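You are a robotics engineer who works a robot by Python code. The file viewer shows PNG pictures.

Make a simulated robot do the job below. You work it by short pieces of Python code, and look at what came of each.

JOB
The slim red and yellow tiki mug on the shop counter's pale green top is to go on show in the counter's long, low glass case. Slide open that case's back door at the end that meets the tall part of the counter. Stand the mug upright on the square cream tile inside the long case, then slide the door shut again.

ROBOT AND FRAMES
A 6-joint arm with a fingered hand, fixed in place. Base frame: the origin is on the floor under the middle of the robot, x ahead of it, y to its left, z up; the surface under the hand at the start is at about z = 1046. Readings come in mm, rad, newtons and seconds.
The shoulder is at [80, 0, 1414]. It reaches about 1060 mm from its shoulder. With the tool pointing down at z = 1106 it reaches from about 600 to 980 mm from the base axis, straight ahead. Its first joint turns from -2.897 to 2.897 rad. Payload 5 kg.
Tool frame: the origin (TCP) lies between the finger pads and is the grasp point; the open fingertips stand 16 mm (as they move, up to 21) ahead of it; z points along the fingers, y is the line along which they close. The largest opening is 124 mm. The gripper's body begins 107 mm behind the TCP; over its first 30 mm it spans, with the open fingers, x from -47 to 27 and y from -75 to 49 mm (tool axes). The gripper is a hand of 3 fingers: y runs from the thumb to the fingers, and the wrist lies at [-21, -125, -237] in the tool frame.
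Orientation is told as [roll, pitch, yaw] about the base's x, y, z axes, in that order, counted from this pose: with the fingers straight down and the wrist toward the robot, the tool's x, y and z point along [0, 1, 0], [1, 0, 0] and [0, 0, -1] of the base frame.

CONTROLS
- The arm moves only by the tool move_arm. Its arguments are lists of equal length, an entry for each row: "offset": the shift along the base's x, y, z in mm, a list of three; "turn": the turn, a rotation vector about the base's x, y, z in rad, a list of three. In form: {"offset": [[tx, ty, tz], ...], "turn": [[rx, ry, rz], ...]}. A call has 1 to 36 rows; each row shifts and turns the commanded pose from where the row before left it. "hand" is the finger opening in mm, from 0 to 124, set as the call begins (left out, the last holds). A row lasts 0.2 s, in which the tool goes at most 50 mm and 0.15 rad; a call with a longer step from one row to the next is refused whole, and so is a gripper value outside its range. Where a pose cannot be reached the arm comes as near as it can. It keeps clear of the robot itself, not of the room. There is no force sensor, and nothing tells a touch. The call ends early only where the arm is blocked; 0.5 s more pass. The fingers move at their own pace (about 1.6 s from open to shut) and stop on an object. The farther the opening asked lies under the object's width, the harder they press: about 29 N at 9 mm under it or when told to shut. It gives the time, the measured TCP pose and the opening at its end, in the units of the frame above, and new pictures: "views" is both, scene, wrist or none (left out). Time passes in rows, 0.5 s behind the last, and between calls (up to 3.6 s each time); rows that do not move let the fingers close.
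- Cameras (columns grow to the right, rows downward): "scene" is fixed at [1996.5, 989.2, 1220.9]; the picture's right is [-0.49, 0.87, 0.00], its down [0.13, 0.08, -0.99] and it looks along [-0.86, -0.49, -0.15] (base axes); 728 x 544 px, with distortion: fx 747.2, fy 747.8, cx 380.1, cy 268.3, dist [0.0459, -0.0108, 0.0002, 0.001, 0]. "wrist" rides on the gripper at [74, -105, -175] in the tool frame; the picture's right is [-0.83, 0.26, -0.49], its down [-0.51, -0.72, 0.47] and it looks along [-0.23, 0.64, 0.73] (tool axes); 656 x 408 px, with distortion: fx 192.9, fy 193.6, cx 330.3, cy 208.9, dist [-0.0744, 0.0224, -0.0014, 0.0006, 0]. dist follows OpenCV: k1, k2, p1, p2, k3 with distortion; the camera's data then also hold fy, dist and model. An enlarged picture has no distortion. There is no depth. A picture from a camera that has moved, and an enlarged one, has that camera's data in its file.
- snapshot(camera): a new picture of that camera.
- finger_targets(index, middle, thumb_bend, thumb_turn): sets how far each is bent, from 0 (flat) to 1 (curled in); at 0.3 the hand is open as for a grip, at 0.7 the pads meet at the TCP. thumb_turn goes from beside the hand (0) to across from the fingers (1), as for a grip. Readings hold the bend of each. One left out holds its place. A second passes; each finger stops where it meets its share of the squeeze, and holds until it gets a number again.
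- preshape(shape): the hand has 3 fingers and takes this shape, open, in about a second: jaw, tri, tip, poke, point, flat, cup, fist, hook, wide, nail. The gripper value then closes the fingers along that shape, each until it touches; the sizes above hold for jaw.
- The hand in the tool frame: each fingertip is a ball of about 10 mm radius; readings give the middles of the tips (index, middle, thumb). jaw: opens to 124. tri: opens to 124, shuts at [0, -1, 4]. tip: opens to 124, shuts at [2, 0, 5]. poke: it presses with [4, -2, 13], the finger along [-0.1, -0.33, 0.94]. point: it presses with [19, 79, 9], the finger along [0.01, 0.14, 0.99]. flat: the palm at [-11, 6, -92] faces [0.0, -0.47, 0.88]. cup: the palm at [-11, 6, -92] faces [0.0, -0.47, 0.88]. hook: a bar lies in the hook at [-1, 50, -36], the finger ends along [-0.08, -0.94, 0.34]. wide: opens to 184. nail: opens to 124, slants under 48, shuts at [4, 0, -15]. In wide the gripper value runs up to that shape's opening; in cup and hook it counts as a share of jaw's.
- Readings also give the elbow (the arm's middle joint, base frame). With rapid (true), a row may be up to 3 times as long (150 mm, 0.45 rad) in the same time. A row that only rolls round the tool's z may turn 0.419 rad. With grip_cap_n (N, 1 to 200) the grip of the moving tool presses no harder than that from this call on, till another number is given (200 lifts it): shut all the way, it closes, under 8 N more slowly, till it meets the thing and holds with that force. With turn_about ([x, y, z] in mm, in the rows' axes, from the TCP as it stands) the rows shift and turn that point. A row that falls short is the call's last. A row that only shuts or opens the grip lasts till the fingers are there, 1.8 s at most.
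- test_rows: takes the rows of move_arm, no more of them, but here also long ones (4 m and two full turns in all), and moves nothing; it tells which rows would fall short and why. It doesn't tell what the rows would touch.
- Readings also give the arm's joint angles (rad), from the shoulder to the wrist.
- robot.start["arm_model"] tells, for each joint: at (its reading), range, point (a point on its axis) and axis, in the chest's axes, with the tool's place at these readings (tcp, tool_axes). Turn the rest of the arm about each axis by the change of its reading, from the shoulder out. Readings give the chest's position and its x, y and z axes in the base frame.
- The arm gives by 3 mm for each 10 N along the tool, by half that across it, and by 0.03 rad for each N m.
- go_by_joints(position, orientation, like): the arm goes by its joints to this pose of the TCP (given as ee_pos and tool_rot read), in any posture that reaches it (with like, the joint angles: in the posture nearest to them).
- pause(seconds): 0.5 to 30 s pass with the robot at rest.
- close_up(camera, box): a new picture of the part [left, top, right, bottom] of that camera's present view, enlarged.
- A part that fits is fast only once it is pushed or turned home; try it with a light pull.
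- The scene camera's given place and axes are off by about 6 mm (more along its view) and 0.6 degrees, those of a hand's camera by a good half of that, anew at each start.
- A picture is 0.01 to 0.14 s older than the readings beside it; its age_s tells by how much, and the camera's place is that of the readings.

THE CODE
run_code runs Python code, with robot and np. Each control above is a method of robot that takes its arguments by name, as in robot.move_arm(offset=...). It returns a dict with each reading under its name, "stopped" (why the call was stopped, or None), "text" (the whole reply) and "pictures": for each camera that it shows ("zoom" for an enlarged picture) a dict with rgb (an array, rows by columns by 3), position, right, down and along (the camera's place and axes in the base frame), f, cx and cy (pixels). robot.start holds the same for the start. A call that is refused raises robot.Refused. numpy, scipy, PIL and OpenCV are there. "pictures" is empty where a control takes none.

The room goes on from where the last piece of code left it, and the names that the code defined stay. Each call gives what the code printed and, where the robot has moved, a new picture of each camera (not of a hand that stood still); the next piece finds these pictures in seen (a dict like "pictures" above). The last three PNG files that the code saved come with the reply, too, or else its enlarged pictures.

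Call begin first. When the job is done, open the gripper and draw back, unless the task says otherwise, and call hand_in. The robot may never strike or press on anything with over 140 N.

Request:
begin()

```text
The code runs in /workdir/runs/start0.
t: 0.0
ee_pos: [689.8, -280.7, 1225.4]
tool_rot: [0.0, 0.001, 0.001]
finger_gap: 123.6
shape: jaw
bend: [0.3, 0.3, 0.3, 0.97]
fingertips: [[8.3, 71.0, 4.6], [-16.1, 71.8, 5.1], [0.2, -71.9, 2.5]]
joint angles: [0.557, 0.86, 0.0, 1.716, 0.354, -1.983, -0.314]
elbow: [368.6, -179.8, 1171.4]
chest position: [-1.0, -0.4, 1413.3]
chest axes: [[1.0, 0.0, 0.0], [0.0, 1.0, 0.0], [0.0, 0.0, 1.0]]
at 0 s; pictures: scene, wrist
```

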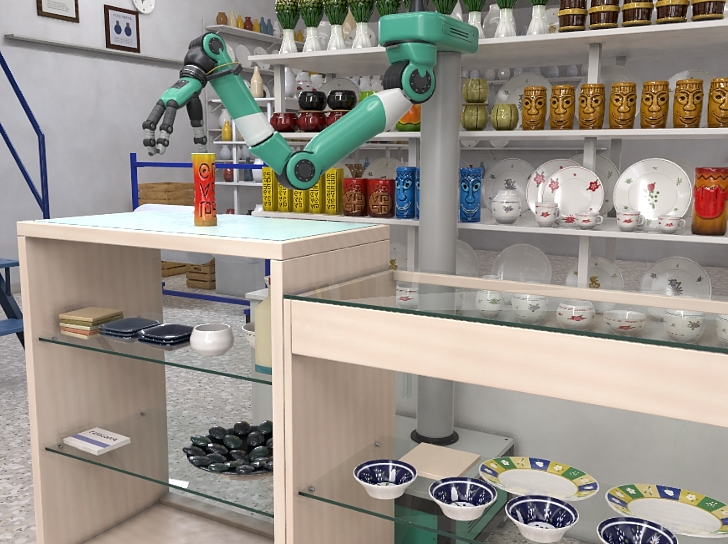

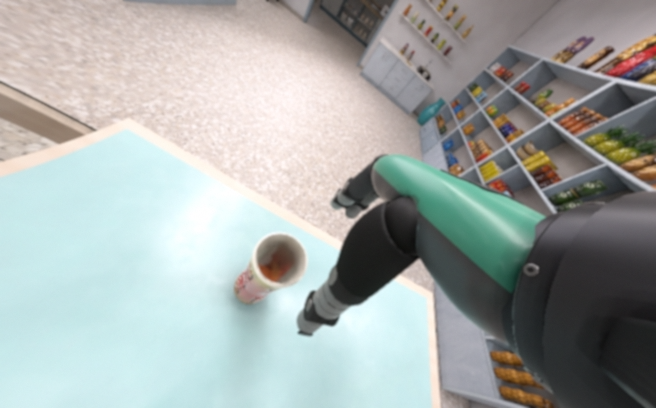

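```python
print(robot.start.keys())
for k,v in robot.start.items():
    if k not in ('pictures',): print(k, v)
for c,p in robot.start['pictures'].items():
    print(c, {k:v for k,v in p.items() if k!='rgb'})
r=robot.close_up(camera='scene', box=[270,220,630,544])
r=robot.close_up(camera='scene', box=[130,130,290,250])
r=robot.close_up(camera='scene', box=[350,380,530,520])
```

```text
dict_keys(['stopped', 'text', 't', 'ee_pos', 'tool_rot', 'finger_gap', 'shape', 'bend', 'fingertips', 'joint angles', 'elbow', 'chest position', 'chest axes', 'pictures', 'arm_model'])
stopped None
text t: 0.0
ee_pos: [689.8, -280.7, 1225.4]
tool_rot: [0.0, 0.001, 0.001]
finger_gap: 123.6
shape: jaw
bend: [0.3, 0.3, 0.3, 0.97]
fingertips: [[8.3, 71.0, 4.6], [-16.1, 71.8, 5.1], [0.2, -71.9, 2.5]]
joint angles: [0.557, 0.86, 0.0, 1.716, 0.354, -1.983, -0.314]
elbow: [368.6, -179.8, 1171.4]
chest position: [-1.0, -0.4, 1413.3]
chest axes: [[1.0, 0.0, 0.0], [0.0, 1.0, 0.0], [0.0, 0.0, 1.0]]
t 0.0
ee_pos [689.8, -280.7, 1225.4]
tool_rot [0.0, 0.001, 0.001]
finger_gap 123.6
shape jaw
bend [0.3, 0.3, 0.3, 0.97]
fingertips [[8.3, 71.0, 4.6], [-16.1, 71.8, 5.1], [0.2, -71.9, 2.5]]
joint angles [0.557, 0.86, 0.0, 1.716, 0.354, -1.983, -0.314]
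elbow [368.6, -179.8, 1171.4]
chest position [-1.0, -0.4, 1413.3]
chest axes [[1.0, 0.0, 0.0], [0.0, 1.0, 0.0], [0.0, 0.0, 1.0]]
arm_model {'at': [0.55676, 0.85992, 0.0, 1.71583, 0.35448, -1.98252, -0.31433], 'range': [[-2.86234, 2.86234], [-1.15192, 2.16421], [0.0, 0.0], [0.03491, 2.56563], [-2.86234, 2.86234], [-2.00713, 0.95993], [-3.00197, 3.00197]], 'point': [[80.0, 0.1, 106.9], [80.0, 0.1, 0.2], [160.1, -49.8, -81.0], [368.9, -179.8, -240.6], [450.9, -230.8, -162.4], [564.8, -301.7, 48.8], [606.9, -301.7, -7.1]], 'axis': [[0.0, 0.0, -1.0], [-0.5285, -0.849, 0.0], [0.0, 0.0, 0.0], [-0.5285, -0.849, 0.0], [0.4552, -0.2833, 0.8441], [-0.2469, -0.951, -0.1861], [0.6018, 0.0, -0.7986]], 'slides': [False, False, False, False, False, False, False], 'tcp': [689.6, -280.4, -188.7], 'tool_axes': [[0.0, 1.0, 0.0], [1.0, 0.0, 0.0], [0.0, 0.0, -1.0]]}
scene {'position': array([1996.5,  989.2, 1220.9]), 'right': array([-0.4937,  0.8696,  0.    ]), 'down': array([ 0.1331,  0.0756, -0.9882]), 'along': array([-0.8594, -0.4879, -0.1531]), 'f': 747.2, 'cx': 380.1, 'cy': 268.3, 'fy': 747.8, 'dist': array([ 0.0459, -0.0108,  0.0002,  0.001 ,  0.    ]), 'model': 'radial', 'age_s': 0.128}
wrist {'position': array([ 583.8, -206.5, 1398.8]), 'right': array([ 0.262 , -0.8303,  0.4918]), 'down': array([-0.7213, -0.5071, -0.472 ]), 'along': array([ 0.6412, -0.231 , -0.7318]), 'f': 192.9, 'cx': 330.3, 'cy': 208.9, 'fy': 193.6, 'dist': array([-0.0744,  0.0224, -0.0014,  0.0006,  0.    ]), 'model': 'radial', 'age_s': 0.123}
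at 0 s; pictures: 002_zoom.png, 003_zoom.png, 004_zoom.png
```

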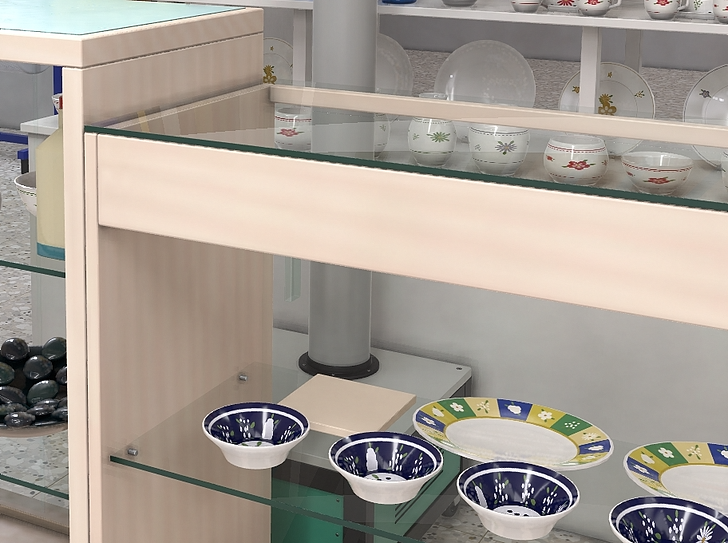

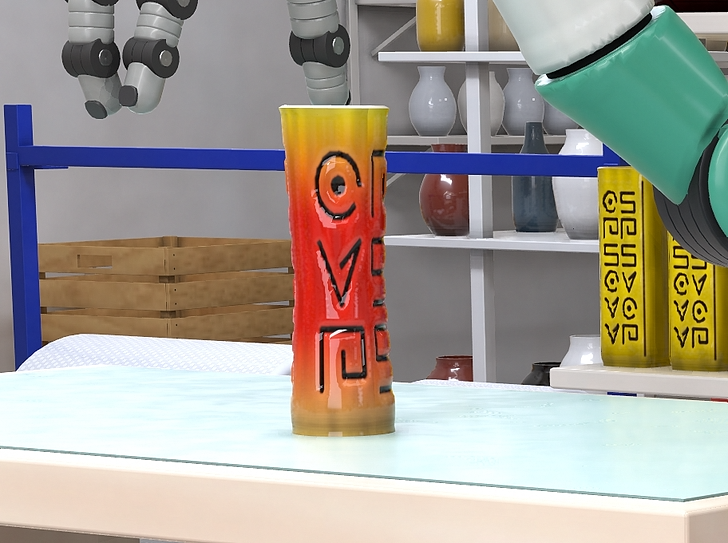

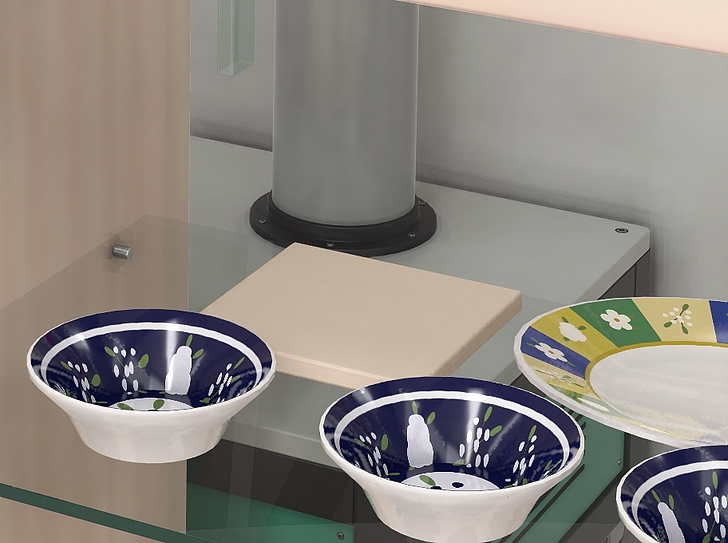

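```python
import cv2
from PIL import Image, ImageDraw
from scipy.spatial.transform import Rotation as Rot
np.set_printoptions(precision=1,suppress=True)
def KD(p):
    K=np.array([[p['f'],0,p['cx']],[0,p.get('fy',p['f']),p['cy']],[0,0,1.]])
    d=np.array(p.get('dist',np.zeros(5)),float)
    return K,d
def Rc(p): return np.array([p['right'],p['down'],p['along']],float)
def ray(p,u,v):
    K,d=KD(p)
    n=cv2.undistortPointsIter(np.array([[[u,v]]],float),K,d,None,None,(3,100,1e-9))[0,0]
    r=Rc(p).T@np.array([n[0],n[1],1.]); return r/np.linalg.norm(r)
def hit(p,u,v,ax,val):
    r=ray(p,u,v); o=np.array(p['position'],float); t=(val-o[ax])/r[ax]; return o+t*r
def proj(p,X):
    K,d=KD(p); X=np.atleast_2d(np.array(X,float))
    Xc=(X-p['position'])@Rc(p).T
    uv,_=cv2.projectPoints(Xc,np.zeros(3),np.zeros(3),K,d); return uv[:,0]
def tri(obs):
    A=np.zeros((3,3));b=np.zeros(3)
    for p,u,v in obs:
        r=ray(p,u,v);M=np.eye(3)-np.outer(r,r);A+=M;b+=M@p['position']
    X=np.linalg.solve(A,b)
    res=[np.linalg.norm(np.cross(ray(p,u,v),X-p['position'])) for p,u,v in obs]
    return X,np.array(res)
S0=robot.start['pictures']['scene'];W0=robot.start['pictures']['wrist']
for n,uv in dict(fl=(18,222),fr=(283,243),br=(389,226),mugb=(205.5,225)).items(): print(n,hit(S0,*uv,2,1046))
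for n,uv in dict(c1=(129,119),c2=(433,292),c3=(0,163),c4=(440,407),mug=(250,290)).items(): print(n,hit(W0,*uv,2,1046))
print(tri([(S0,203.4,153.4),(W0,280,259)]))
print(tri([(S0,283,243),(W0,129,119)]),tri([(S0,18,222),(W0,433,292)]))
r=robot.close_up(camera='scene', box=[370,240,490,330]);Z1=r['pictures']['zoom']
r=robot.close_up(camera='scene', box=[370,330,490,420]);Z2=r['pictures']['zoom']
r=robot.close_up(camera='scene', box=[520,240,728,400]);Z3=r['pictures']['zoom']
print({k:v for k,v in Z1.items() if k!='rgb'})
```

```text
fl [ 803.6 -733.4 1046. ]
fr [ 827.7  107.4 1046. ]
br [ 426.1  122.3 1046. ]
mugb [ 626.4 -277.3 1046. ]
c1 [ 821.4  111.1 1046. ]
c2 [ 828.2 -686.3 1046. ]
c3 [ 668.6  112.7 1046. ]
c4 [ 587.5 -685.3 1046. ]
mug [ 651.1 -235.5 1046. ]
(array([ 659.4, -237.6, 1215.9]), array([5.7, 5.7]))
(array([ 822.6,  107.5, 1046.4]), array([3.3, 3.3])) (array([ 831. , -690.2, 1047.2]), array([3.7, 3.7]))
{'position': array([1996.5,  989.2, 1220.9]), 'right': array([-0.5,  0.9,  0. ]), 'down': array([ 0.1,  0.1, -1. ]), 'along': array([-0.9, -0.5, -0.2]), 'f': 4510.2, 'cx': 63.1, 'cy': 170.6, 'age_s': 0.128}
at 0 s; pictures: 005_zoom.png, 006_zoom.png, 007_zoom.png
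```

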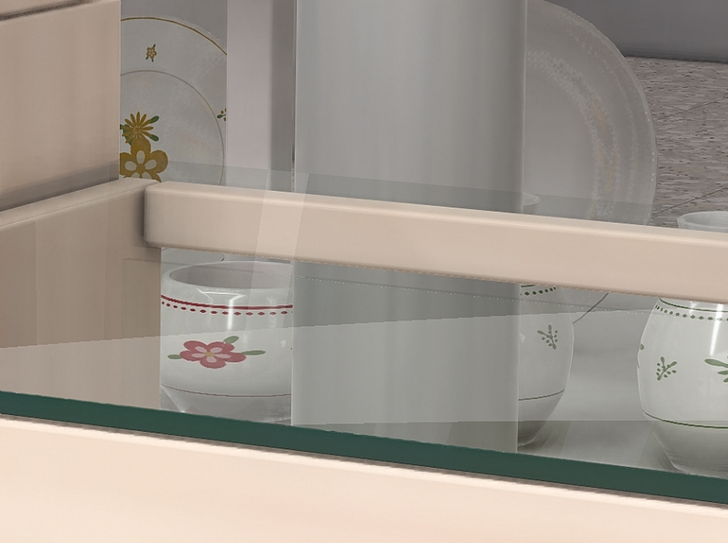

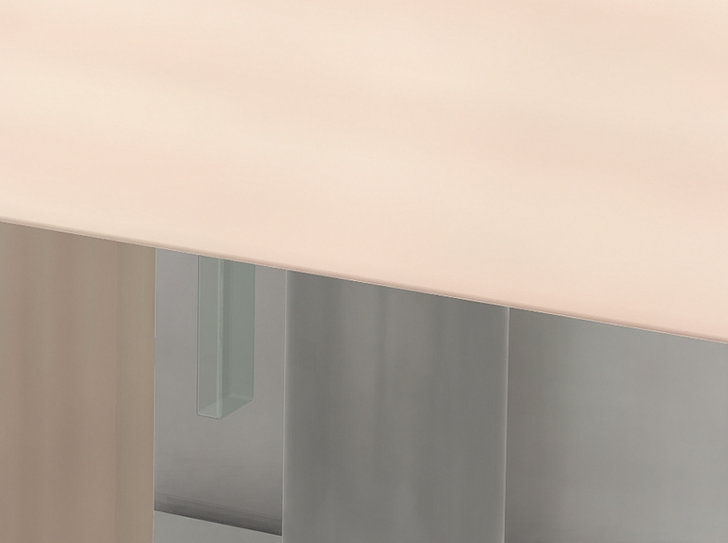

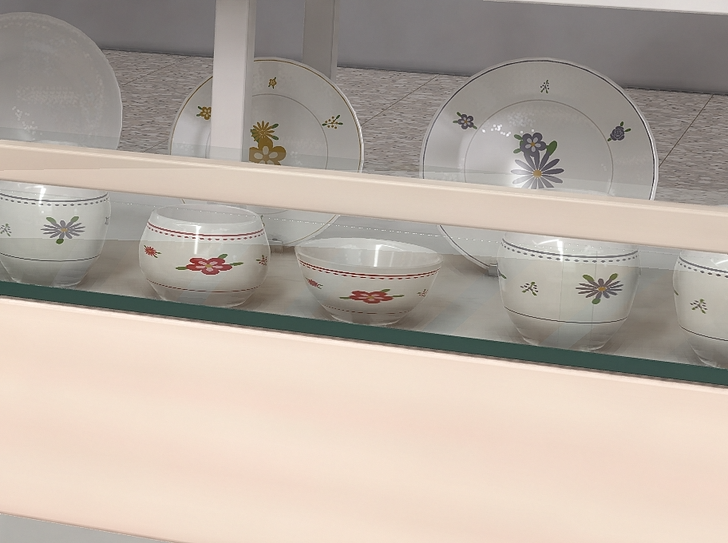

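```python
print('case top fl',hit(S0,284,295,1,110),hit(S0,284,295,0,825))
print('case back rail', hit(S0,394,271,1,130),hit(S0,394,271,0,430), hit(S0,394,281,0,445))
print('shelf fl',hit(S0,299,492,1,130),hit(S0,299,492,0,805))
print('shelf bl',hit(S0,386,435,1,130),'pins',hit(S0,379,445,1,130),hit(S0,312,489,1,130))
def z2s(box,u,v): return box[0]+u*(box[2]-box[0])/728, box[1]+v*(box[3]-box[1])/544
b=[348,380,534,520]
for z in (560,580,600,620):
  print(z,[hit(S0,*uv,2,z) for uv in [(422,443),(480,455),(455,481),(395,467)]])
for x in (440,420,400): print('pull',x,hit(Z2,205,415,0,x),hit(Z2,220,417,0,x),hit(Z2,253,398,0,x))
print(robot.start['arm_model'])
```

```text
case top fl [831.3 110.  943.5] [825.  105.2 942. ]
case back rail [414.4 130.  935.4] [430.  138.5 938.2] [445.  146.7 916.7]
shelf fl [819.5 130.  533.8] [805.  119.4 525.3]
shelf bl [453.7 130.  530.9] pins [488.7 130.  517.4] [773.3 130.  521.3]
560 [array([520.6, 262.1, 560. ]), array([518.4, 403.6, 560. ]), array([667. , 409.5, 560. ]), array([667.8, 271.2, 560. ])]
580 [array([565.3, 284.1, 580. ]), array([563.1, 421.4, 580. ]), array([707.2, 427. , 580. ]), array([708. , 292.9, 580. ])]
600 [array([609.9, 306.1, 600. ]), array([607.8, 439.1, 600. ]), array([747.4, 444.5, 600. ]), array([748.2, 314.6, 600. ])]
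620 [array([654.6, 328.1, 620. ]), array([652.6, 456.8, 620. ]), array([787.7, 462.1, 620. ]), array([788.4, 336.3, 620. ])]
pull 440 [440.  171.7 626.4] [440.  178.5 626.7] [440.  193.4 637.2]
pull 420 [420.  161.2 618.8] [420.  168.1 619.1] [420.  183.2 629.7]
pull 400 [400.  150.7 611.2] [400.  157.7 611.5] [400.  173.  622.2]
{'at': [0.55676, 0.85992, 0.0, 1.71583, 0.35448, -1.98252, -0.31433], 'range': [[-2.86234, 2.86234], [-1.15192, 2.16421], [0.0, 0.0], [0.03491, 2.56563], [-2.86234, 2.86234], [-2.00713, 0.95993], [-3.00197, 3.00197]], 'point': [[80.0, 0.1, 106.9], [80.0, 0.1, 0.2], [160.1, -49.8, -81.0], [368.9, -179.8, -240.6], [450.9, -230.8, -162.4], [564.8, -301.7, 48.8], [606.9, -301.7, -7.1]], 'axis': [[0.0, 0.0, -1.0], [-0.5285, -0.849, 0.0], [0.0, 0.0, 0.0], [-0.5285, -0.849, 0.0], [0.4552, -0.2833, 0.8441], [-0.2469, -0.951, -0.1861], [0.6018, 0.0, -0.7986]], 'slides': [False, False, False, False, False, False, False], 'tcp': [689.6, -280.4, -188.7], 'tool_axes': [[0.0, 1.0, 0.0], [1.0, 0.0, 0.0], [0.0, 0.0, -1.0]]}
at 0 s; pictures: none, as the robot has not moved
```

```python
from scipy.optimize import least_squares
AM=robot.start['arm_model']; CH=np.array(robot.start['chest position'])
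Q0=np.array(AM['at']);PT=np.array(AM['point']);AX=np.array(AM['axis']);RG=np.array(AM['range'])
R0=np.array([[0,1,0],[1,0,0],[0,0,-1.]]).T
IDX=[0,1,3,4,5,6]
def fk(q,full=False):
    R=np.eye(3);t=np.zeros(3);fr=[]
    for i in range(7):
        if i!=2:
            a=AX[i]/np.linalg.norm(AX[i]);Ri=Rot.from_rotvec(a*(q[i]-Q0[i])).as_matrix()
            t=t+R@(PT[i]-Ri@PT[i]);R=R@Ri
        fr.append((R.copy(),t.copy()))
    p=R@np.array(AM['tcp'])+t+CH; Rt=R@np.array(AM['tool_axes']).T
    if full: return p,Rt,np.array([fr[i][0]@PT[i]+fr[i][1]+CH for i in range(7)])
    return p,Rt
def ik(p,Rt,q0):
    def f(x):
        q=np.zeros(7);q[IDX]=x;pp,RR=fk(q)
        return np.r_[pp-p,300*Rot.from_matrix(RR@Rt.T).as_rotvec()]
    x0=np.clip(np.array(q0)[IDX],RG[IDX,0]+1e-3,RG[IDX,1]-1e-3)
    s=least_squares(f,x0,bounds=(RG[IDX,0],RG[IDX,1]))
    q=np.zeros(7);q[IDX]=s.x;return q,np.linalg.norm(s.fun)
def ik_all(p,Rt,n=12,seed=0):
    rs=np.random.RandomState(seed);out=[]
    for k in range(n):
        q0=RG[:,0]+rs.rand(7)*(RG[:,1]-RG[:,0]);q0[0]=-np.arctan2(p[1],p[0]-80);q0[1]=1.2;q0[3]=1.
        q,e=ik(p,Rt,q0)
        if e<1 and not any(np.abs(q-o).max()<.02 for o in out): out.append(q)
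    return out
def rpy2R(r): return Rot.from_euler('xyz',r).as_matrix()@R0
def R2rpy(R): return Rot.from_matrix(R@R0.T).as_euler('xyz')
def side(yaw,pitch,roll=0):
    # tool z at yaw (deg), pitched down (deg); roll 0: tool x up
    B=np.array([[0,0,1.],[0,-1,0],[1,0,0]]).T
    return Rot.from_euler('z',yaw,degrees=True).as_matrix()@Rot.from_euler('y',pitch,degrees=True).as_matrix()@Rot.from_euler('x',roll,degrees=True).as_matrix()@B
np.set_printoptions(precision=2,suppress=True)
print(fk(Q0,True))
CAMP=np.array([74,-105,-175.]);CAMA=np.array([-.23,.64,.73])
for p,R in [((330,350,950),side(40,30)),((300,400,850),side(50,30)),((410,170,680),side(0,35)),((410,170,680),side(20,35)),((410,170,680),side(0,35,180)),((410,520,680),side(0,40,180)),((410,520,680),side(40,40)),((555,315,660),side(45,30)),((555,315,660),side(30,30)),((655,-237,1170),side(0,30)),((655,-237,1170),side(0,0))]:
    p=np.array(p,float);print(p,'z',R[:,2],'cam',p+R@CAMP,R@CAMA)
    for q in ik_all(p,R): 
        P=fk(q,True)[2];print('    ',q,'el',P[3].round(),'wr',P[5].round())
```

```text
(array([ 688.6, -280.8, 1224.6]), array([[ 0.,  1.,  0.],
       [ 1.,  0.,  0.],
       [ 0.,  0., -1.]]), array([[  79. ,   -0.3, 1520.2],
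       [  79. ,   -0.3, 1413.5],
       [ 159.1,  -50.2, 1332.3],
       [ 367.9, -180.2, 1172.7],
       [ 449.9, -231.2, 1250.9],
       [ 563.8, -302.1, 1462.1],
       [ 605.9, -302.1, 1406.2]]))
[330. 350. 950.] z [ 0.66  0.56 -0.5 ] cam [ 174.75  356.8  1101.59] [ 0.81 -0.16 -0.56]
     [-1.55 -0.24  0.    2.05 -1.17 -1.67  2.59] el [  78.  -60. 1001.] wr [  84.  307. 1050.]
[300. 400. 850.] z [ 0.56  0.66 -0.5 ] cam [ 145.93  379.74 1001.59] [ 0.82 -0.02 -0.56]
     [-1.61 -0.22  0.    1.76 -1.16 -1.46  2.79] el [  81.  -52. 1000.] wr [ 65. 315. 950.]
[410. 170. 680.] z [ 0.82  0.   -0.57] cam [309.09 275.   840.99] [ 0.47 -0.64 -0.61]
     [-1.17 -0.08  0.    1.19 -0.99 -1.64 -2.98] el [ 82.   7. 997.] wr [203. 295. 799.]
[410. 170. 680.] z [ 0.77  0.28 -0.57] cam [279.27 234.16 840.99] [ 0.66 -0.44 -0.61]
[410. 170. 680.] z [ 0.82  0.   -0.57] cam [224.2   65.   719.76] [ 0.73  0.64 -0.23]
     [-0.3  -0.49  0.    1.61  1.4  -0.4  -2.77] el [ -73.  -47. 1028.] wr [228.  45. 834.]
     [-0.3  -0.49  0.    1.61 -1.74  0.4   0.37] el [ -73.  -47. 1028.] wr [228.  45. 834.]
[410. 520. 680.] z [ 0.77  0.   -0.64] cam [228.38 415.   735.8 ] [ 0.71  0.64 -0.29]
     [-1.18  0.13  0.    1.11 -0.98 -0.42  0.05] el [ 114.   86. 1007.] wr [242. 395. 849.]
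[410. 520. 680.] z [ 0.59  0.49 -0.64] cam [276.25 544.84 849.18] [ 0.73 -0.23 -0.65]
[555. 315. 660.] z [ 0.61  0.61 -0.5 ] cam [399.75 308.24 811.59] [ 0.82 -0.09 -0.56]
     [-0.82  0.06  0.    0.91  1.49  0.68  0.13] el [ 122.   45. 1001.] wr [314. 250. 760.]
[555. 315. 660.] z [ 0.75  0.43 -0.5 ] cam [403.29 348.66 811.59] [ 0.77 -0.3  -0.56]
     [-0.95  0.19  0.    0.73 -1.47 -0.99 -2.95] el [ 148.   96. 1014.] wr [305. 315. 760.]
[ 655. -237. 1170.] z [ 0.87  0.   -0.5 ] cam [ 540.45 -132.   1321.59] [ 0.52 -0.64 -0.56]
     [ 0.3   0.18  0.    2.27 -0.39 -1.34  1.5 ] el [ 186.  -34. 1012.] wr [ 439. -112. 1270.]
[ 655. -237. 1170.] z [1. 0. 0.] cam [ 480. -132. 1244.] [ 0.73 -0.64 -0.23]
     [ 0.32 -0.05  0.    2.15 -0.59 -0.61  2.07] el [ 97.  -6. 997.] wr [ 418. -112. 1149.]
     [ 0.32 -0.05  0.    2.15  2.55  0.61 -1.07] el [ 97.  -6. 997.] wr [ 418. -112. 1149.]
at 0 s; pictures: none, as the robot has not moved
```

```python
for uv in [(419,200),(460,200),(417,420),(453,420),(434,437),(513,438),(497,452)]: print(uv,hit(S0,*uv,1,0))
state={'r':robot.start}
def cur():
    r=state['r'];return np.array(r['ee_pos'],float),rpy2R(r['tool_rot'])
def curq(): return np.array(state['r']['joint angles'])
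def show(r):
    state['r']=r
    print('t',r['t'],'pos',r['ee_pos'],'rot',r['tool_rot'],'gap',r['finger_gap'],'q',r['joint angles'],'stopped',r['stopped'])
    if r['stopped']: print(r['text'])
    return r
def rows(way,step=30,ang=0.1,start=None):
    p,R=start if start else cur();off=[];tu=[]
    for p1,R1 in way:
        p1=np.array(p1,float);R1=R if R1 is None else R1
        rv=Rot.from_matrix(R1@R.T).as_rotvec();d=p1-p
        n=max(1,int(np.ceil(max(np.linalg.norm(d)/step,np.linalg.norm(rv)/ang))))
        off+=[(d/n).tolist()]*n;tu+=[(rv/n).tolist()]*n;p,R=p1,R1
    return off,tu
def move(way,step=30,ang=0.1,**kw):
    off,tu=rows(way,step,ang)
    for i in range(0,len(off),36):
        r=show(robot.move_arm(offset=off[i:i+36],turn=tu[i:i+36],**kw))
        if r['stopped']: break
    return r
def rel(d,step=30,**kw):
    p,R=cur();return move([(p+np.array(d),None)],step,**kw)
def test(way,step=30,ang=0.1):
    off,tu=rows(way,1e9 if step is None else step,ang)
    if len(off)>36: off,tu=rows(way,1e9,3)
    print(robot.test_rows(offset=off,turn=tu)['text'])
r=rel([0,0,90],step=20)
test([((450,0,1300),None),((330,350,1150),side(40,40))])
```

```text
(419, 200) [  22.27    0.   1082.51]
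(460, 200) [-278.26    0.   1066.  ]
(417, 420) [ 24.54   0.   408.13]
(453, 420) [-248.16    0.    320.87]
(434, 437) [-98.59   0.   311.58]
(513, 438) [-865.45    0.     45.78]
(497, 452) [-680.03    0.     51.55]
t 0.8 pos [691.6, -281.1, 1252.1] rot [0.0, 0.001, 0.001] gap 123.7 q [0.555, 0.913, 0.0, 1.698, 0.36, -2.016, -0.3] stopped None
would fall short: row 1, 2, 3, 4, 5, 6, 7, 8, 9, 10, 11, 12, 13 (row 1: joint 5 at its end (1 is at the shoulder); short by 28.0 mm and 0.0 rad; another posture of the arm reaches the last pose)
fingertips at the last pose, as now bent (base frame): [[381.0, 301.0, 1153.0], [370.0, 290.0, 1134.0], [284.0, 406.0, 1147.0]]
at 1 s; pictures: scene, wrist
```

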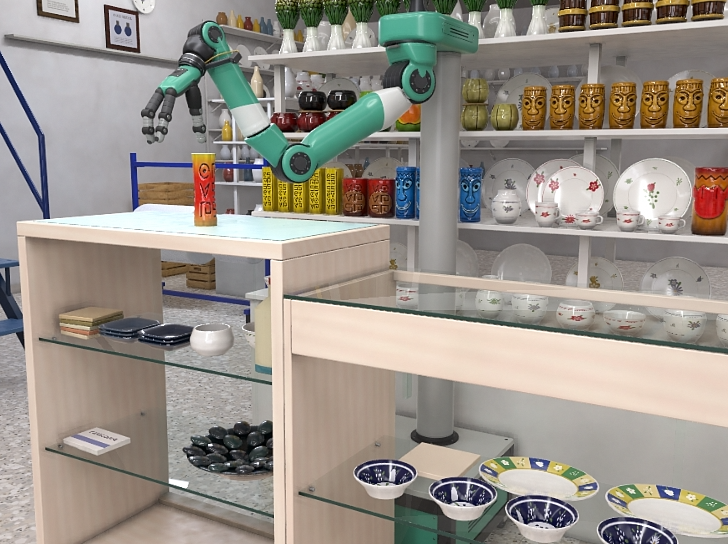

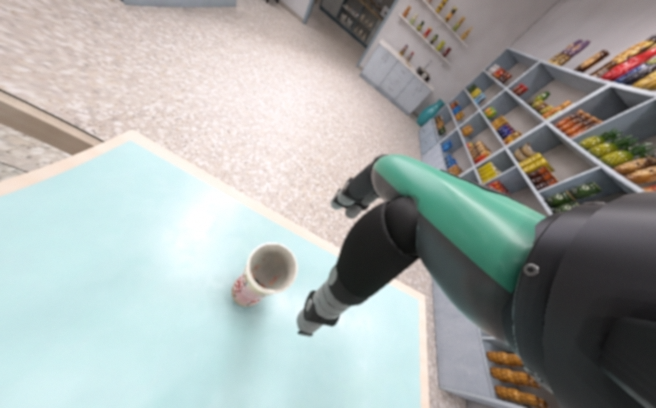

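```python
# sphere model
HAND=[([0,-72,2],11),([8,71,4],11),([-16,72,5],11),([0,-68,-35],15),([8,76,-30],15),([-16,76,-30],15),([0,-55,-70],20),([8,55,-65],18),([-20,55,-65],18),
      ([-10,10,-100],38),([-10,-35,-110],40),([-15,-40,-140],45),([-21,-75,-170],48),([-21,-125,-237],55),([74,-105,-175],30),([40,-95,-185],25)]
def spheres(q,hand=None):
    p,R,P=fk(q,True);out=[];nm=[]
    for i,(c,r) in enumerate(hand or HAND): out.append(np.r_[p+R@np.array(c,float),r]);nm.append('h%d'%i)
    for t in np.linspace(0.4,1,5): out.append(np.r_[P[1]+(P[3]-P[1])*t,62]);nm.append('up')
    for t in np.linspace(0,1,7): out.append(np.r_[P[3]+(P[5]-P[3])*t,62-12*t]);nm.append('fore')
    return np.array(out),nm
BOX={'tall':([422,-690,0],[828,130,1046]),'long':([422,110,0],[828,1700,946]),'mug':([628,-266,1046],[684,-208,1218]),'base':([-500,-300,0],[200,300,330])}
def sdbox(X,lo,hi):
    lo=np.array(lo,float);hi=np.array(hi,float);d=np.maximum(lo-X,X-hi)
    return np.linalg.norm(np.maximum(d,0),axis=1)+np.minimum(d.max(1),0)
def clear(q,boxes=None,hand=None):
    S,nm=spheres(q,hand);res={}
    for k,(lo,hi) in (boxes or BOX).items():
        d=sdbox(S[:,:3],lo,hi)-S[:,3];i=d.argmin();res[k]=(round(d[i]),nm[i])
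    d=np.hypot(S[:,0]+120,S[:,1])-62-S[:,3];i=d.argmin();res['col']=(round(d[i]),nm[i])
    return res
def jpath(qs,dq=0.08,step=35):
    out=[np.array(qs[0],float)]
    for a,b in zip(qs[:-1],qs[1:]):
        a=np.array(a,float);b=np.array(b,float)
        ts=np.linspace(0,1,41);F=[fk(a+(b-a)*t) for t in ts]
        s=np.r_[0,np.cumsum([max(np.linalg.norm(F[i+1][0]-F[i][0])/step,Rot.from_matrix(F[i+1][1]@F[i][1].T).magnitude()/0.12,np.abs(b-a).max()/40/dq) for i in range(40)])]
        n=max(1,int(np.ceil(s[-1])))
        out+=[a+(b-a)*np.interp(s[-1]*k/n,s,ts) for k in range(1,n+1)]
    return out
def chk(path,boxes=None,hand=None):
    best={}
    for i,q in enumerate(path):
        for k,v in clear(q,boxes,hand).items():
            if k not in best or v[0]<best[k][0]: best[k]=v+(i,)
    print(len(path),best)
def jmove(qs,dq=0.12,step=40,dry=False,**kw):
    path=jpath([curq()]+list(qs),dq,step);way=[fk(q) for q in path[1:]]
    off,tu=rows(way,49,0.145)
    if dry:
        print(len(off));print(robot.test_rows(offset=off[:36],turn=tu[:36])['text']);return path
    for i in range(0,len(off),36):
        r=show(robot.move_arm(offset=off[i:i+36],turn=tu[i:i+36],**kw))
        if r['stopped']: break
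    return r
print(fk(curq())[0],cur()[0])
qa=np.array([0.555,0.95,0,1.7,0.2,-1.5,0.0])
qb=np.array([-1.0,0.8,0,1.8,-0.3,-1.6,1.2])
qv=ik_all(np.array([330,400,1080.]),side(40,40))
print(qv)
path=jmove([qa,qb],dry=True);chk(path)
for q in qv: chk(jpath([qb,q]))
```

```text
[ 690.66 -280.71 1250.9 ] [ 691.6 -281.1 1252.1]
[array([-1.51,  0.07,  0.  ,  2.22, -1.16, -1.93,  2.03])]
34
every row is in reach
fingertips at the last pose, as now bent (base frame): [[597.0, 637.0, 1313.0], [597.0, 621.0, 1294.0], [454.0, 645.0, 1300.0]]
35 {'tall': (68, 'up', 22), 'long': (166, 'up', 23), 'mug': (25, 'h0', 0), 'base': (763, 'up', 34), 'col': (167, 'up', 34)}
13 {'tall': (183, 'up', 0), 'long': (116, 'h2', 11), 'mug': (517, 'up', 0), 'base': (610, 'up', 12), 'col': (78, 'up', 12)}
at 1 s; pictures: scene, wrist
```

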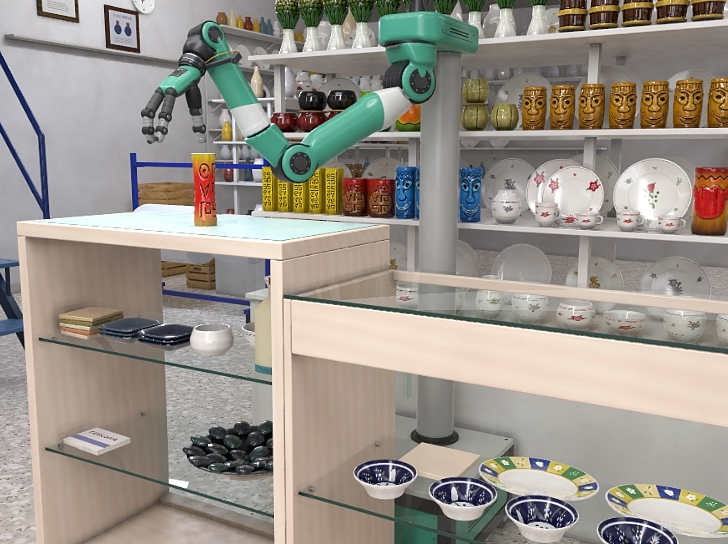

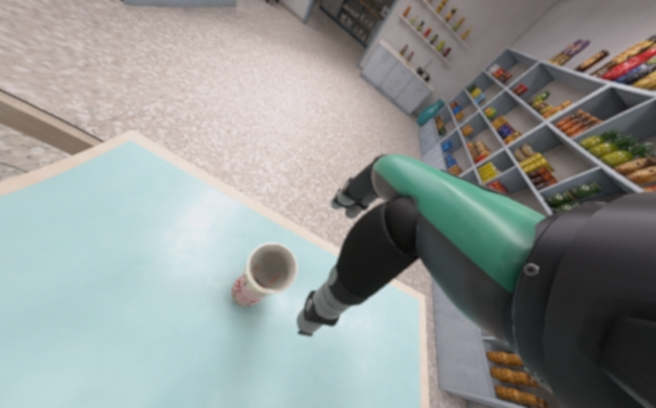

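```python
W1=seen['wrist']
r=jmove([qa])
W2=robot.snapshot(camera='wrist')['pictures']['wrist']
r=jmove([qb])
W3=robot.snapshot(camera='wrist')['pictures']['wrist']
r=jmove([qv[0]])
Image.fromarray(W3['rgb']).save('w3.png')
```

```text
t 2.6 pos [785.0, -351.5, 1365.8] rot [0.11, -0.512, -0.434] gap 123.8 q [0.559, 0.944, 0.0, 1.705, 0.202, -1.496, 0.002] stopped None
t 8.7 pos [527.1, 633.9, 1303.6] rot [0.819, -0.051, -0.104] gap 123.8 q [-1.0, 0.791, 0.0, 1.806, -0.304, -1.592, 1.201] stopped None
t 11.3 pos [325.6, 403.6, 1085.1] rot [0.875, -0.001, -0.869] gap 123.8 q [-1.531, 0.08, 0.0, 2.227, -1.175, -1.944, 2.025] stopped None
at 11 s; pictures: scene, wrist, w3.png
```

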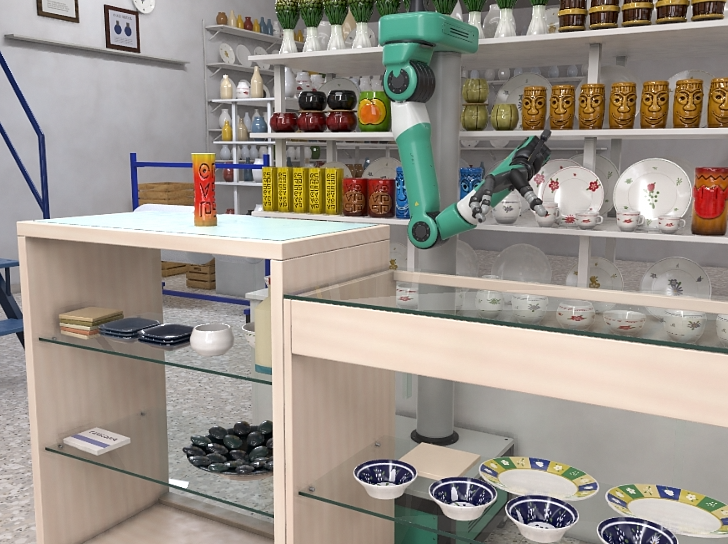

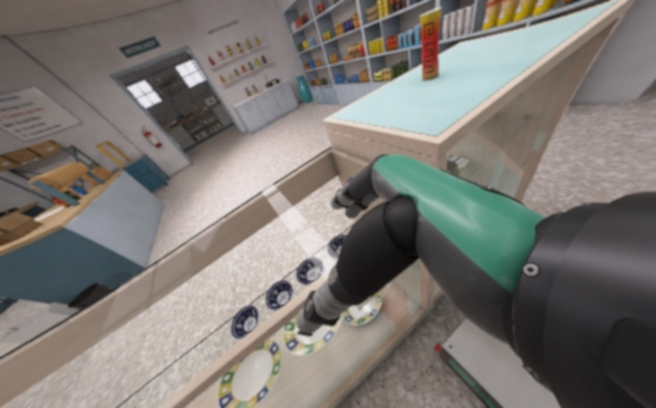

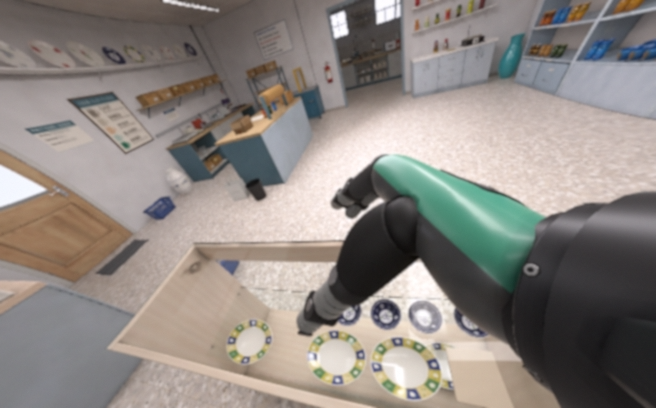

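```python
W4=seen['wrist']
p,R=cur()
CAMR=Rc(W4)@R   # rows: cam axes in tool frame
CAMP=R.T@(W4['position']-p);print(CAMR,CAMP)
def camat(q):
    p,R=fk(q);A=CAMR@R.T
    d=dict(W4);d.update(position=p+R@CAMP,right=A[0],down=A[1],along=A[2]);return d
def viewsearch(target,campos,pix,q0,minc=50,boxes=None,wp=0.3):
    dpix=Rc(W4)@ray(W4,*pix)
    def f(x):
        q=np.zeros(7);q[IDX]=x;c=camat(q);v=Rc(c)@(np.array(target)-c['position']);v/=np.linalg.norm(v)
        S,_=spheres(q);pen=[]
        for lo,hi in (boxes or BOX).values(): pen.append(np.minimum(sdbox(S[:,:3],lo,hi)-S[:,3]-minc,0))
        pen.append(np.minimum(np.hypot(S[:,0]+120,S[:,1])-62-S[:,3]-40,0))
        return np.r_[300*(v-dpix),wp*(c['position']-campos),3*np.concatenate(pen),8*(x-np.array(q0)[IDX])]
    s=least_squares(f,np.clip(np.array(q0)[IDX],RG[IDX,0]+.11,RG[IDX,1]-.11),bounds=(RG[IDX,0]+.1,RG[IDX,1]-.1))
    q=np.zeros(7);q[IDX]=s.x;c=camat(q)
    print(q,'cam',c['position'].round(),'pix',proj(c,target).round(),'tcp',fk(q)[0].round(),clear(q,boxes));return q
qs=[viewsearch([420,170,680],np.array(cp),pix,curq()) for cp in ([200,350,850],[200,200,800]) for pix in ((200,200),(400,90),(250,100))]
robot.close_up(camera='wrist',box=[200,200,530,408])
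```

```text
[[-0.83  0.26 -0.49]
 [-0.51 -0.72  0.47]
 [-0.23  0.64  0.73]] [  74.27 -105.33 -175.98]
[-1.32 -0.42  0.    1.79 -0.99 -1.91  1.84] cam [226. 255. 850.] pix [[205. 200.]] tcp [303.  78. 749.] {'tall': (50, 'h1'), 'long': (71, 'h4'), 'mug': (430, 'h5'), 'base': (378, 'h0'), 'col': (69, 'up')}
[-1.32 -0.3   0.    1.7  -0.35 -1.41  1.94] cam [199. 352. 850.] pix [[400.  90.]] tcp [210. 283. 643.] {'tall': (165, 'h5'), 'long': (124, 'h4'), 'mug': (521, 'up'), 'base': (280, 'h2'), 'col': (69, 'up')}
[-1.51 -0.18  0.    1.58 -0.38 -1.91  2.69] cam [201. 345. 850.] pix [[250. 100.]] tcp [193. 234. 662.] {'tall': (183, 'h4'), 'long': (180, 'h4'), 'mug': (517, 'up'), 'base': (312, 'h2'), 'col': (75, 'up')}
[-1.45 -0.49  0.    1.59 -1.02 -1.74  2.38] cam [196. 205. 804.] pix [[200. 200.]] tcp [309.  56. 691.] {'tall': (50, 'h1'), 'long': (98, 'h1'), 'mug': (450, 'h4'), 'base': (319, 'h0'), 'col': (78, 'up')}
[-0.99 -0.48  0.    1.46 -0.77 -0.34  2.14] cam [193. 214. 801.] pix [[399.  90.]] tcp [268. 259. 601.] {'tall': (103, 'h8'), 'long': (63, 'h4'), 'mug': (543, 'up'), 'base': (265, 'h2'), 'col': (42, 'up')}
[-1.2  -0.54  0.    1.76 -0.8  -1.52  1.73] cam [197. 204. 799.] pix [[250. 100.]] tcp [273.  53. 661.] {'tall': (64, 'h4'), 'long': (92, 'h4'), 'mug': (485, 'h8'), 'base': (306, 'h0'), 'col': (62, 'up')}
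at 11 s; pictures: 019_zoom.png
```

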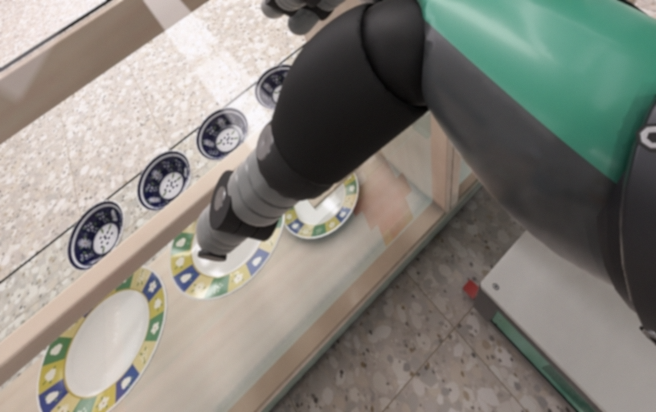

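```python
qm=np.array([-1.6,-0.1,0,1.9,-0.6,-1.7,2.0])
path=jmove([qm,qs[1]],dry=True);chk(path)
r=jmove([qm,qs[1]])
W5=robot.snapshot(camera='wrist')['pictures']['wrist']
Z5=robot.close_up(camera='wrist',box=[300,20,520,160])['pictures']['zoom']
Z5b=robot.close_up(camera='wrist',box=[0,0,400,250])['pictures']['zoom']
```

```text
14
every row is in reach
fingertips at the last pose, as now bent (base frame): [[275.0, 258.0, 616.0], [263.0, 237.0, 613.0], [153.0, 317.0, 662.0]]
15 {'tall': (165, 'h5', 14), 'long': (75, 'h1', 3), 'mug': (517, 'up', 11), 'base': (280, 'h2', 14), 'col': (69, 'up', 14)}
t 14.5 pos [211.0, 278.2, 640.2] rot [0.108, 0.319, -0.509] gap 123.8 q [-1.314, -0.304, 0.0, 1.696, -0.346, -1.4, 1.936] stopped None
at 14 s; pictures: scene, wrist, 023_zoom.png, 024_zoom.png
```

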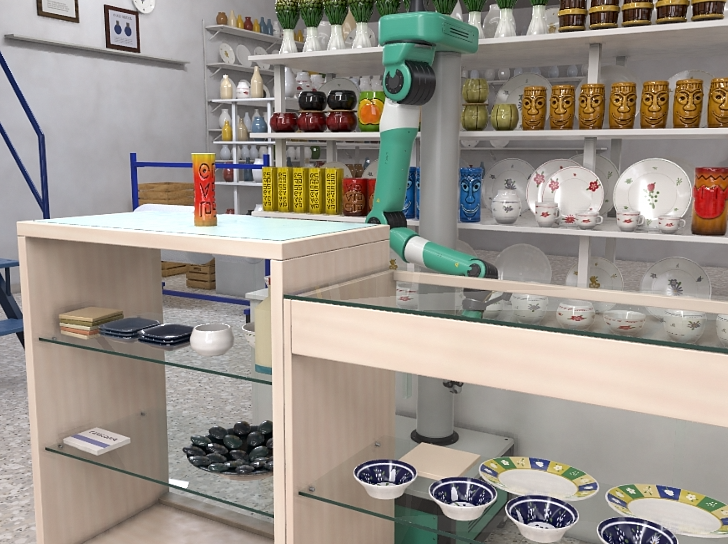

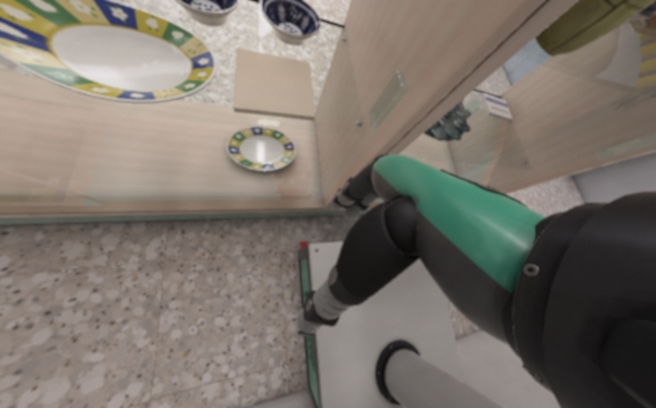

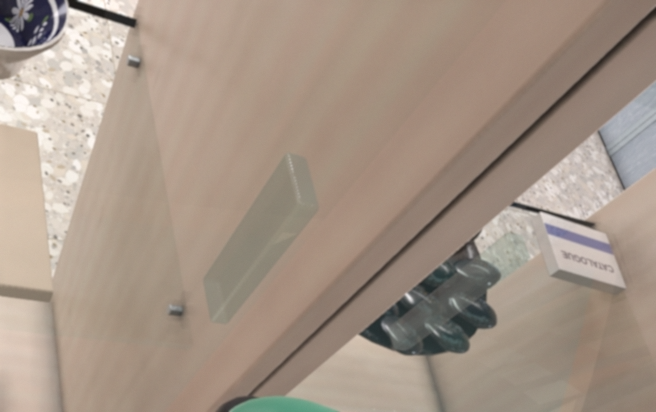

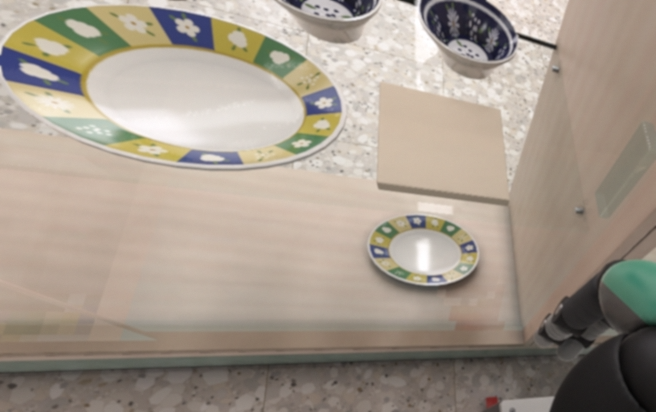

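```python
print('pull bot inner +y',tri([(Z5,204,281),(Z2,220,417)]))
print('pull bot outer +y',tri([(Z5,212,321),(Z2,253,398)]))
ZT=robot.close_up(camera='scene',box=[380,425,500,500])['pictures']['zoom']
ZT5=robot.close_up(camera='wrist',box=[215,35,335,125])['pictures']['zoom']
q2=viewsearch([420,170,680],np.array([240,190,830]),(260,130),curq(),minc=55)
path=jmove([q2],dry=True);chk(path)
```

```text
pull bot inner +y (array([429.42, 177.55, 619.26]), array([5.63, 5.63]))
pull bot outer +y (array([400.8 , 177.63, 619.3 ]), array([5.25, 5.25]))
[-0.97 -0.55  0.    1.75 -0.61 -1.09  2.02] cam [240. 193. 831.] pix [[260. 130.]] tcp [284. 124. 629.] {'tall': (62, 'h4'), 'long': (70, 'h4'), 'mug': (520, 'h9'), 'base': (298, 'h0'), 'col': (41, 'up')}
5
every row is in reach
fingertips at the last pose, as now bent (base frame): [[346.0, 91.0, 619.0], [331.0, 72.0, 612.0], [230.0, 174.0, 638.0]]
6 {'tall': (62, 'h4', 5), 'long': (65, 'h4', 4), 'mug': (520, 'h9', 5), 'base': (277, 'h2', 0), 'col': (41, 'up', 5)}
at 14 s; pictures: scene, wrist, 026_zoom.png, 027_zoom.png
```

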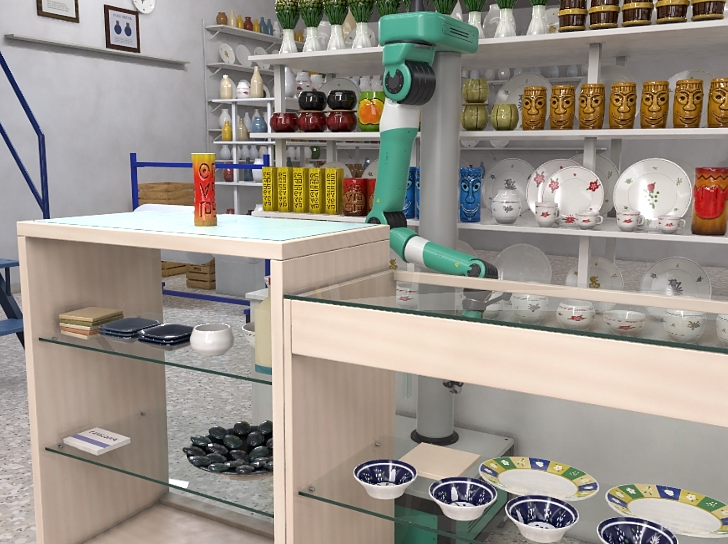

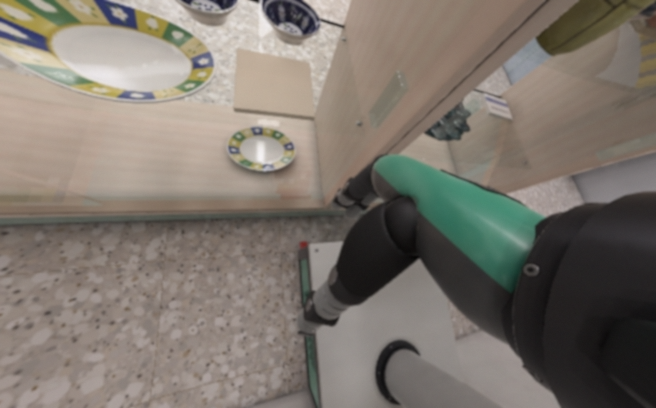

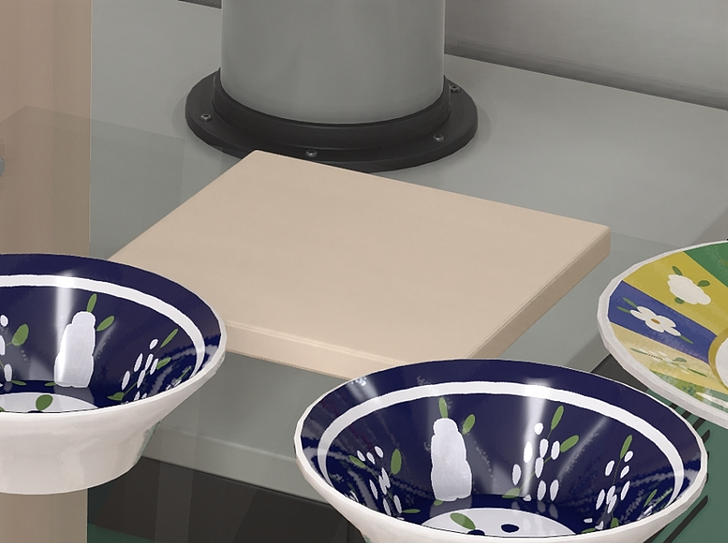

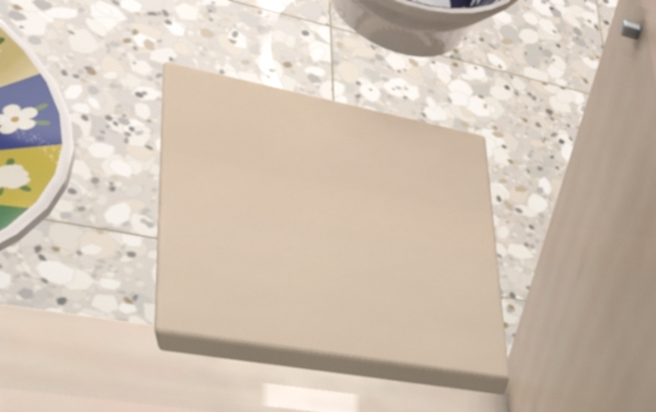

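```python
r=jmove([q2],step=25)
W6=robot.snapshot(camera='wrist')['pictures']['wrist']
u,v=proj(W6,[415,175,670])[0]
Z6=robot.close_up(camera='wrist',box=[int(u-80),int(v-50),int(u+80),int(v+50)])['pictures']['zoom']
u,v=proj(W6,[550,320,540])[0];print(u,v)
ZT6=robot.close_up(camera='wrist',box=[int(max(0,u-70)),int(max(0,v-50)),int(u+70),int(v+50)])['pictures']['zoom']
```

```text
t 16.3 pos [283.9, 126.2, 628.8] rot [0.258, 0.139, -0.688] gap 123.8 q [-0.979, -0.552, 0.0, 1.751, -0.604, -1.1, 2.023] stopped None
164.5523138046144 153.1335375812904
at 16 s; pictures: scene, wrist, 032_zoom.png, 033_zoom.png
```

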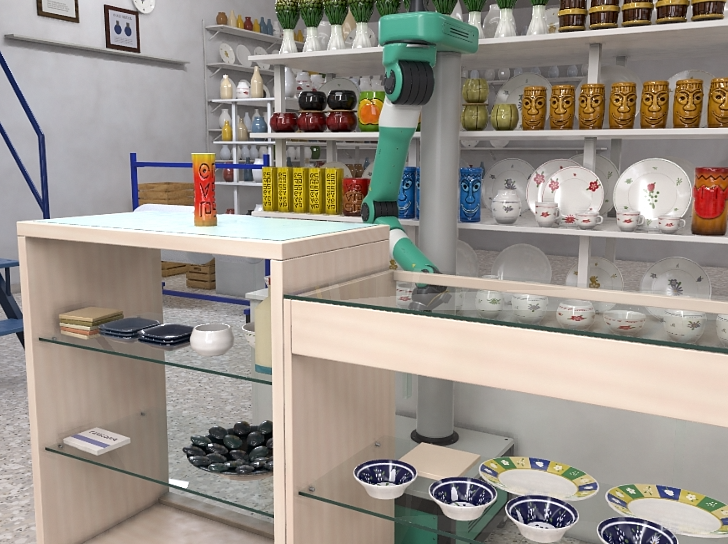

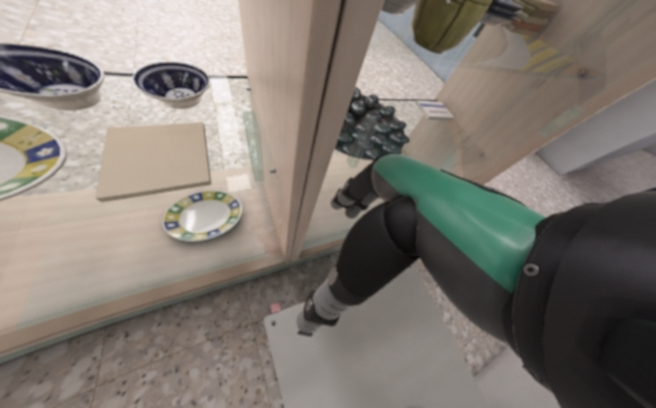

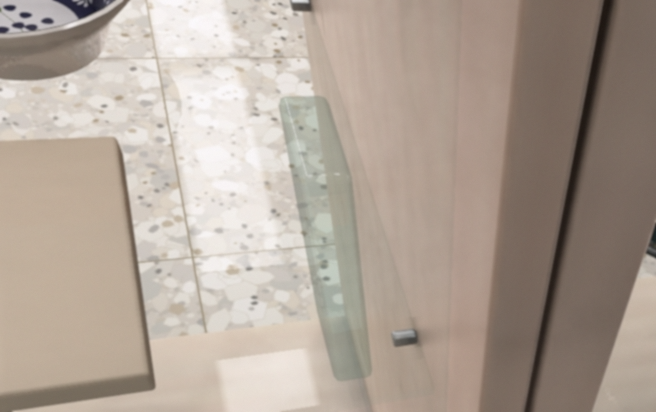

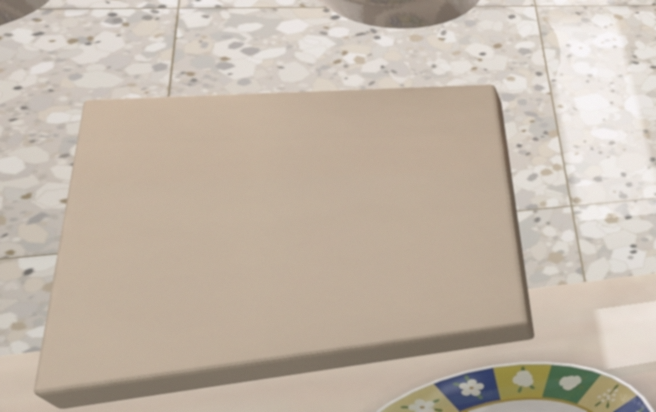

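```python
def T(n,*o): X,res=tri(o);print(n,X.round(1),res.round(1));return X
T('pull top inner +y',(Z5,288,153),(Z6,280,97))
T('pull top inner -y',(Z5,304,158),(Z6,325,96))
T('pull top outer +y',(Z5,303,205),(Z6,298,176))
T('pull top outer -y',(Z5,318,207),(Z6,351,175))
T('pull bot outer +y',(Z5,212,321),(Z6,335,380))
T('pull bot outer -y',(Z5,227,322),(Z6,371,377))
T('pin',(Z5,174,311),(Z6,400,338))
T('pin2',(Z5,133,62),(Z6,298,4))
c=[T('tile +x+y',(ZT5,164,64),(ZT6,84,100)),
T('tile +x-y',(ZT5,485,137),(ZT6,495,85)),
T('tile -x-y',(ZT5,505,378),(ZT6,527,322)),
T('tile -x+y',(ZT5,156,331),(ZT6,35,391))]
print(np.mean(c,0))
T('tile -x-y s',(ZT5,505,378),(ZT6,527,322),(ZT,255,150))
T('tile -x+y s',(ZT5,156,331),(ZT6,35,391),(ZT,610,227))
T('tile -x+y bottom',(ZT5,160,350),(ZT6,58,408))
print(hit(ZT,255,150,2,545),hit(ZT,610,227,2,545))
print('post edges',hit(Z6,505,200,0,425),hit(Z6,572,200,0,425), hit(W6,288,260,0,425))
print('bottom track',hit(W6,150,311,0,425),hit(W5,150,215,0,425))
print('bowl',tri([(W5,291,18),(W6,172,80),(S0,385,473)]))
print('plate',[hit(W5,*uv,2,550).round() for uv in [(214,65),(130,101),(0,25)]])
```

```text
pull top inner +y [424.7 185.  699.7] [0.1 0.1]
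pull top inner -y [427.1 174.1 697.8] [0.2 0.2]
pull top outer +y [393.1 186.  701.8] [0.5 0.5]
pull top outer -y [397.9 173.8 698. ] [0.1 0.1]
pull bot outer +y [394.7 186.  622.1] [0.1 0.1]
pull bot outer -y [395.8 175.  620.5] [0.7 0.7]
pin [489.5 146.4 519.4] [0.5 0.5]
pin2 [774.  144.5 516.8] [0.4 0.4]
tile +x+y [625.8 405.  538.3] [0.8 0.8]
tile +x-y [626.  253.6 537.5] [0.1 0.1]
tile -x-y [478.  254.8 535.2] [0.3 0.3]
tile -x+y [475.2 404.4 539.3] [0.8 0.8]
[551.25 329.47 537.59]
tile -x-y s [476.6 250.5 540.2] [5.8 4.  9.7]
tile -x+y s [474.4 398.3 542.3] [6.  4.1 9.8]
tile -x+y bottom [473.9 404.3 529.9] [0.6 0.6]
[483.   243.56 545.  ] [485.   391.98 545.  ]
post edges [425.   123.63 661.35] [425.   100.08 658.95] [425.   114.04  31.26]
bottom track [ 425.    660.3  -109.99] [425.   786.96  -8.31]
bowl (array([724.05, 290.56, 566.86]), array([ 7.84,  5.66, 11.99]))
plate [array([556., 440., 550.]), array([456., 547., 550.]), array([535., 669., 550.])]
at 16 s; pictures: none, as the robot has not moved
```

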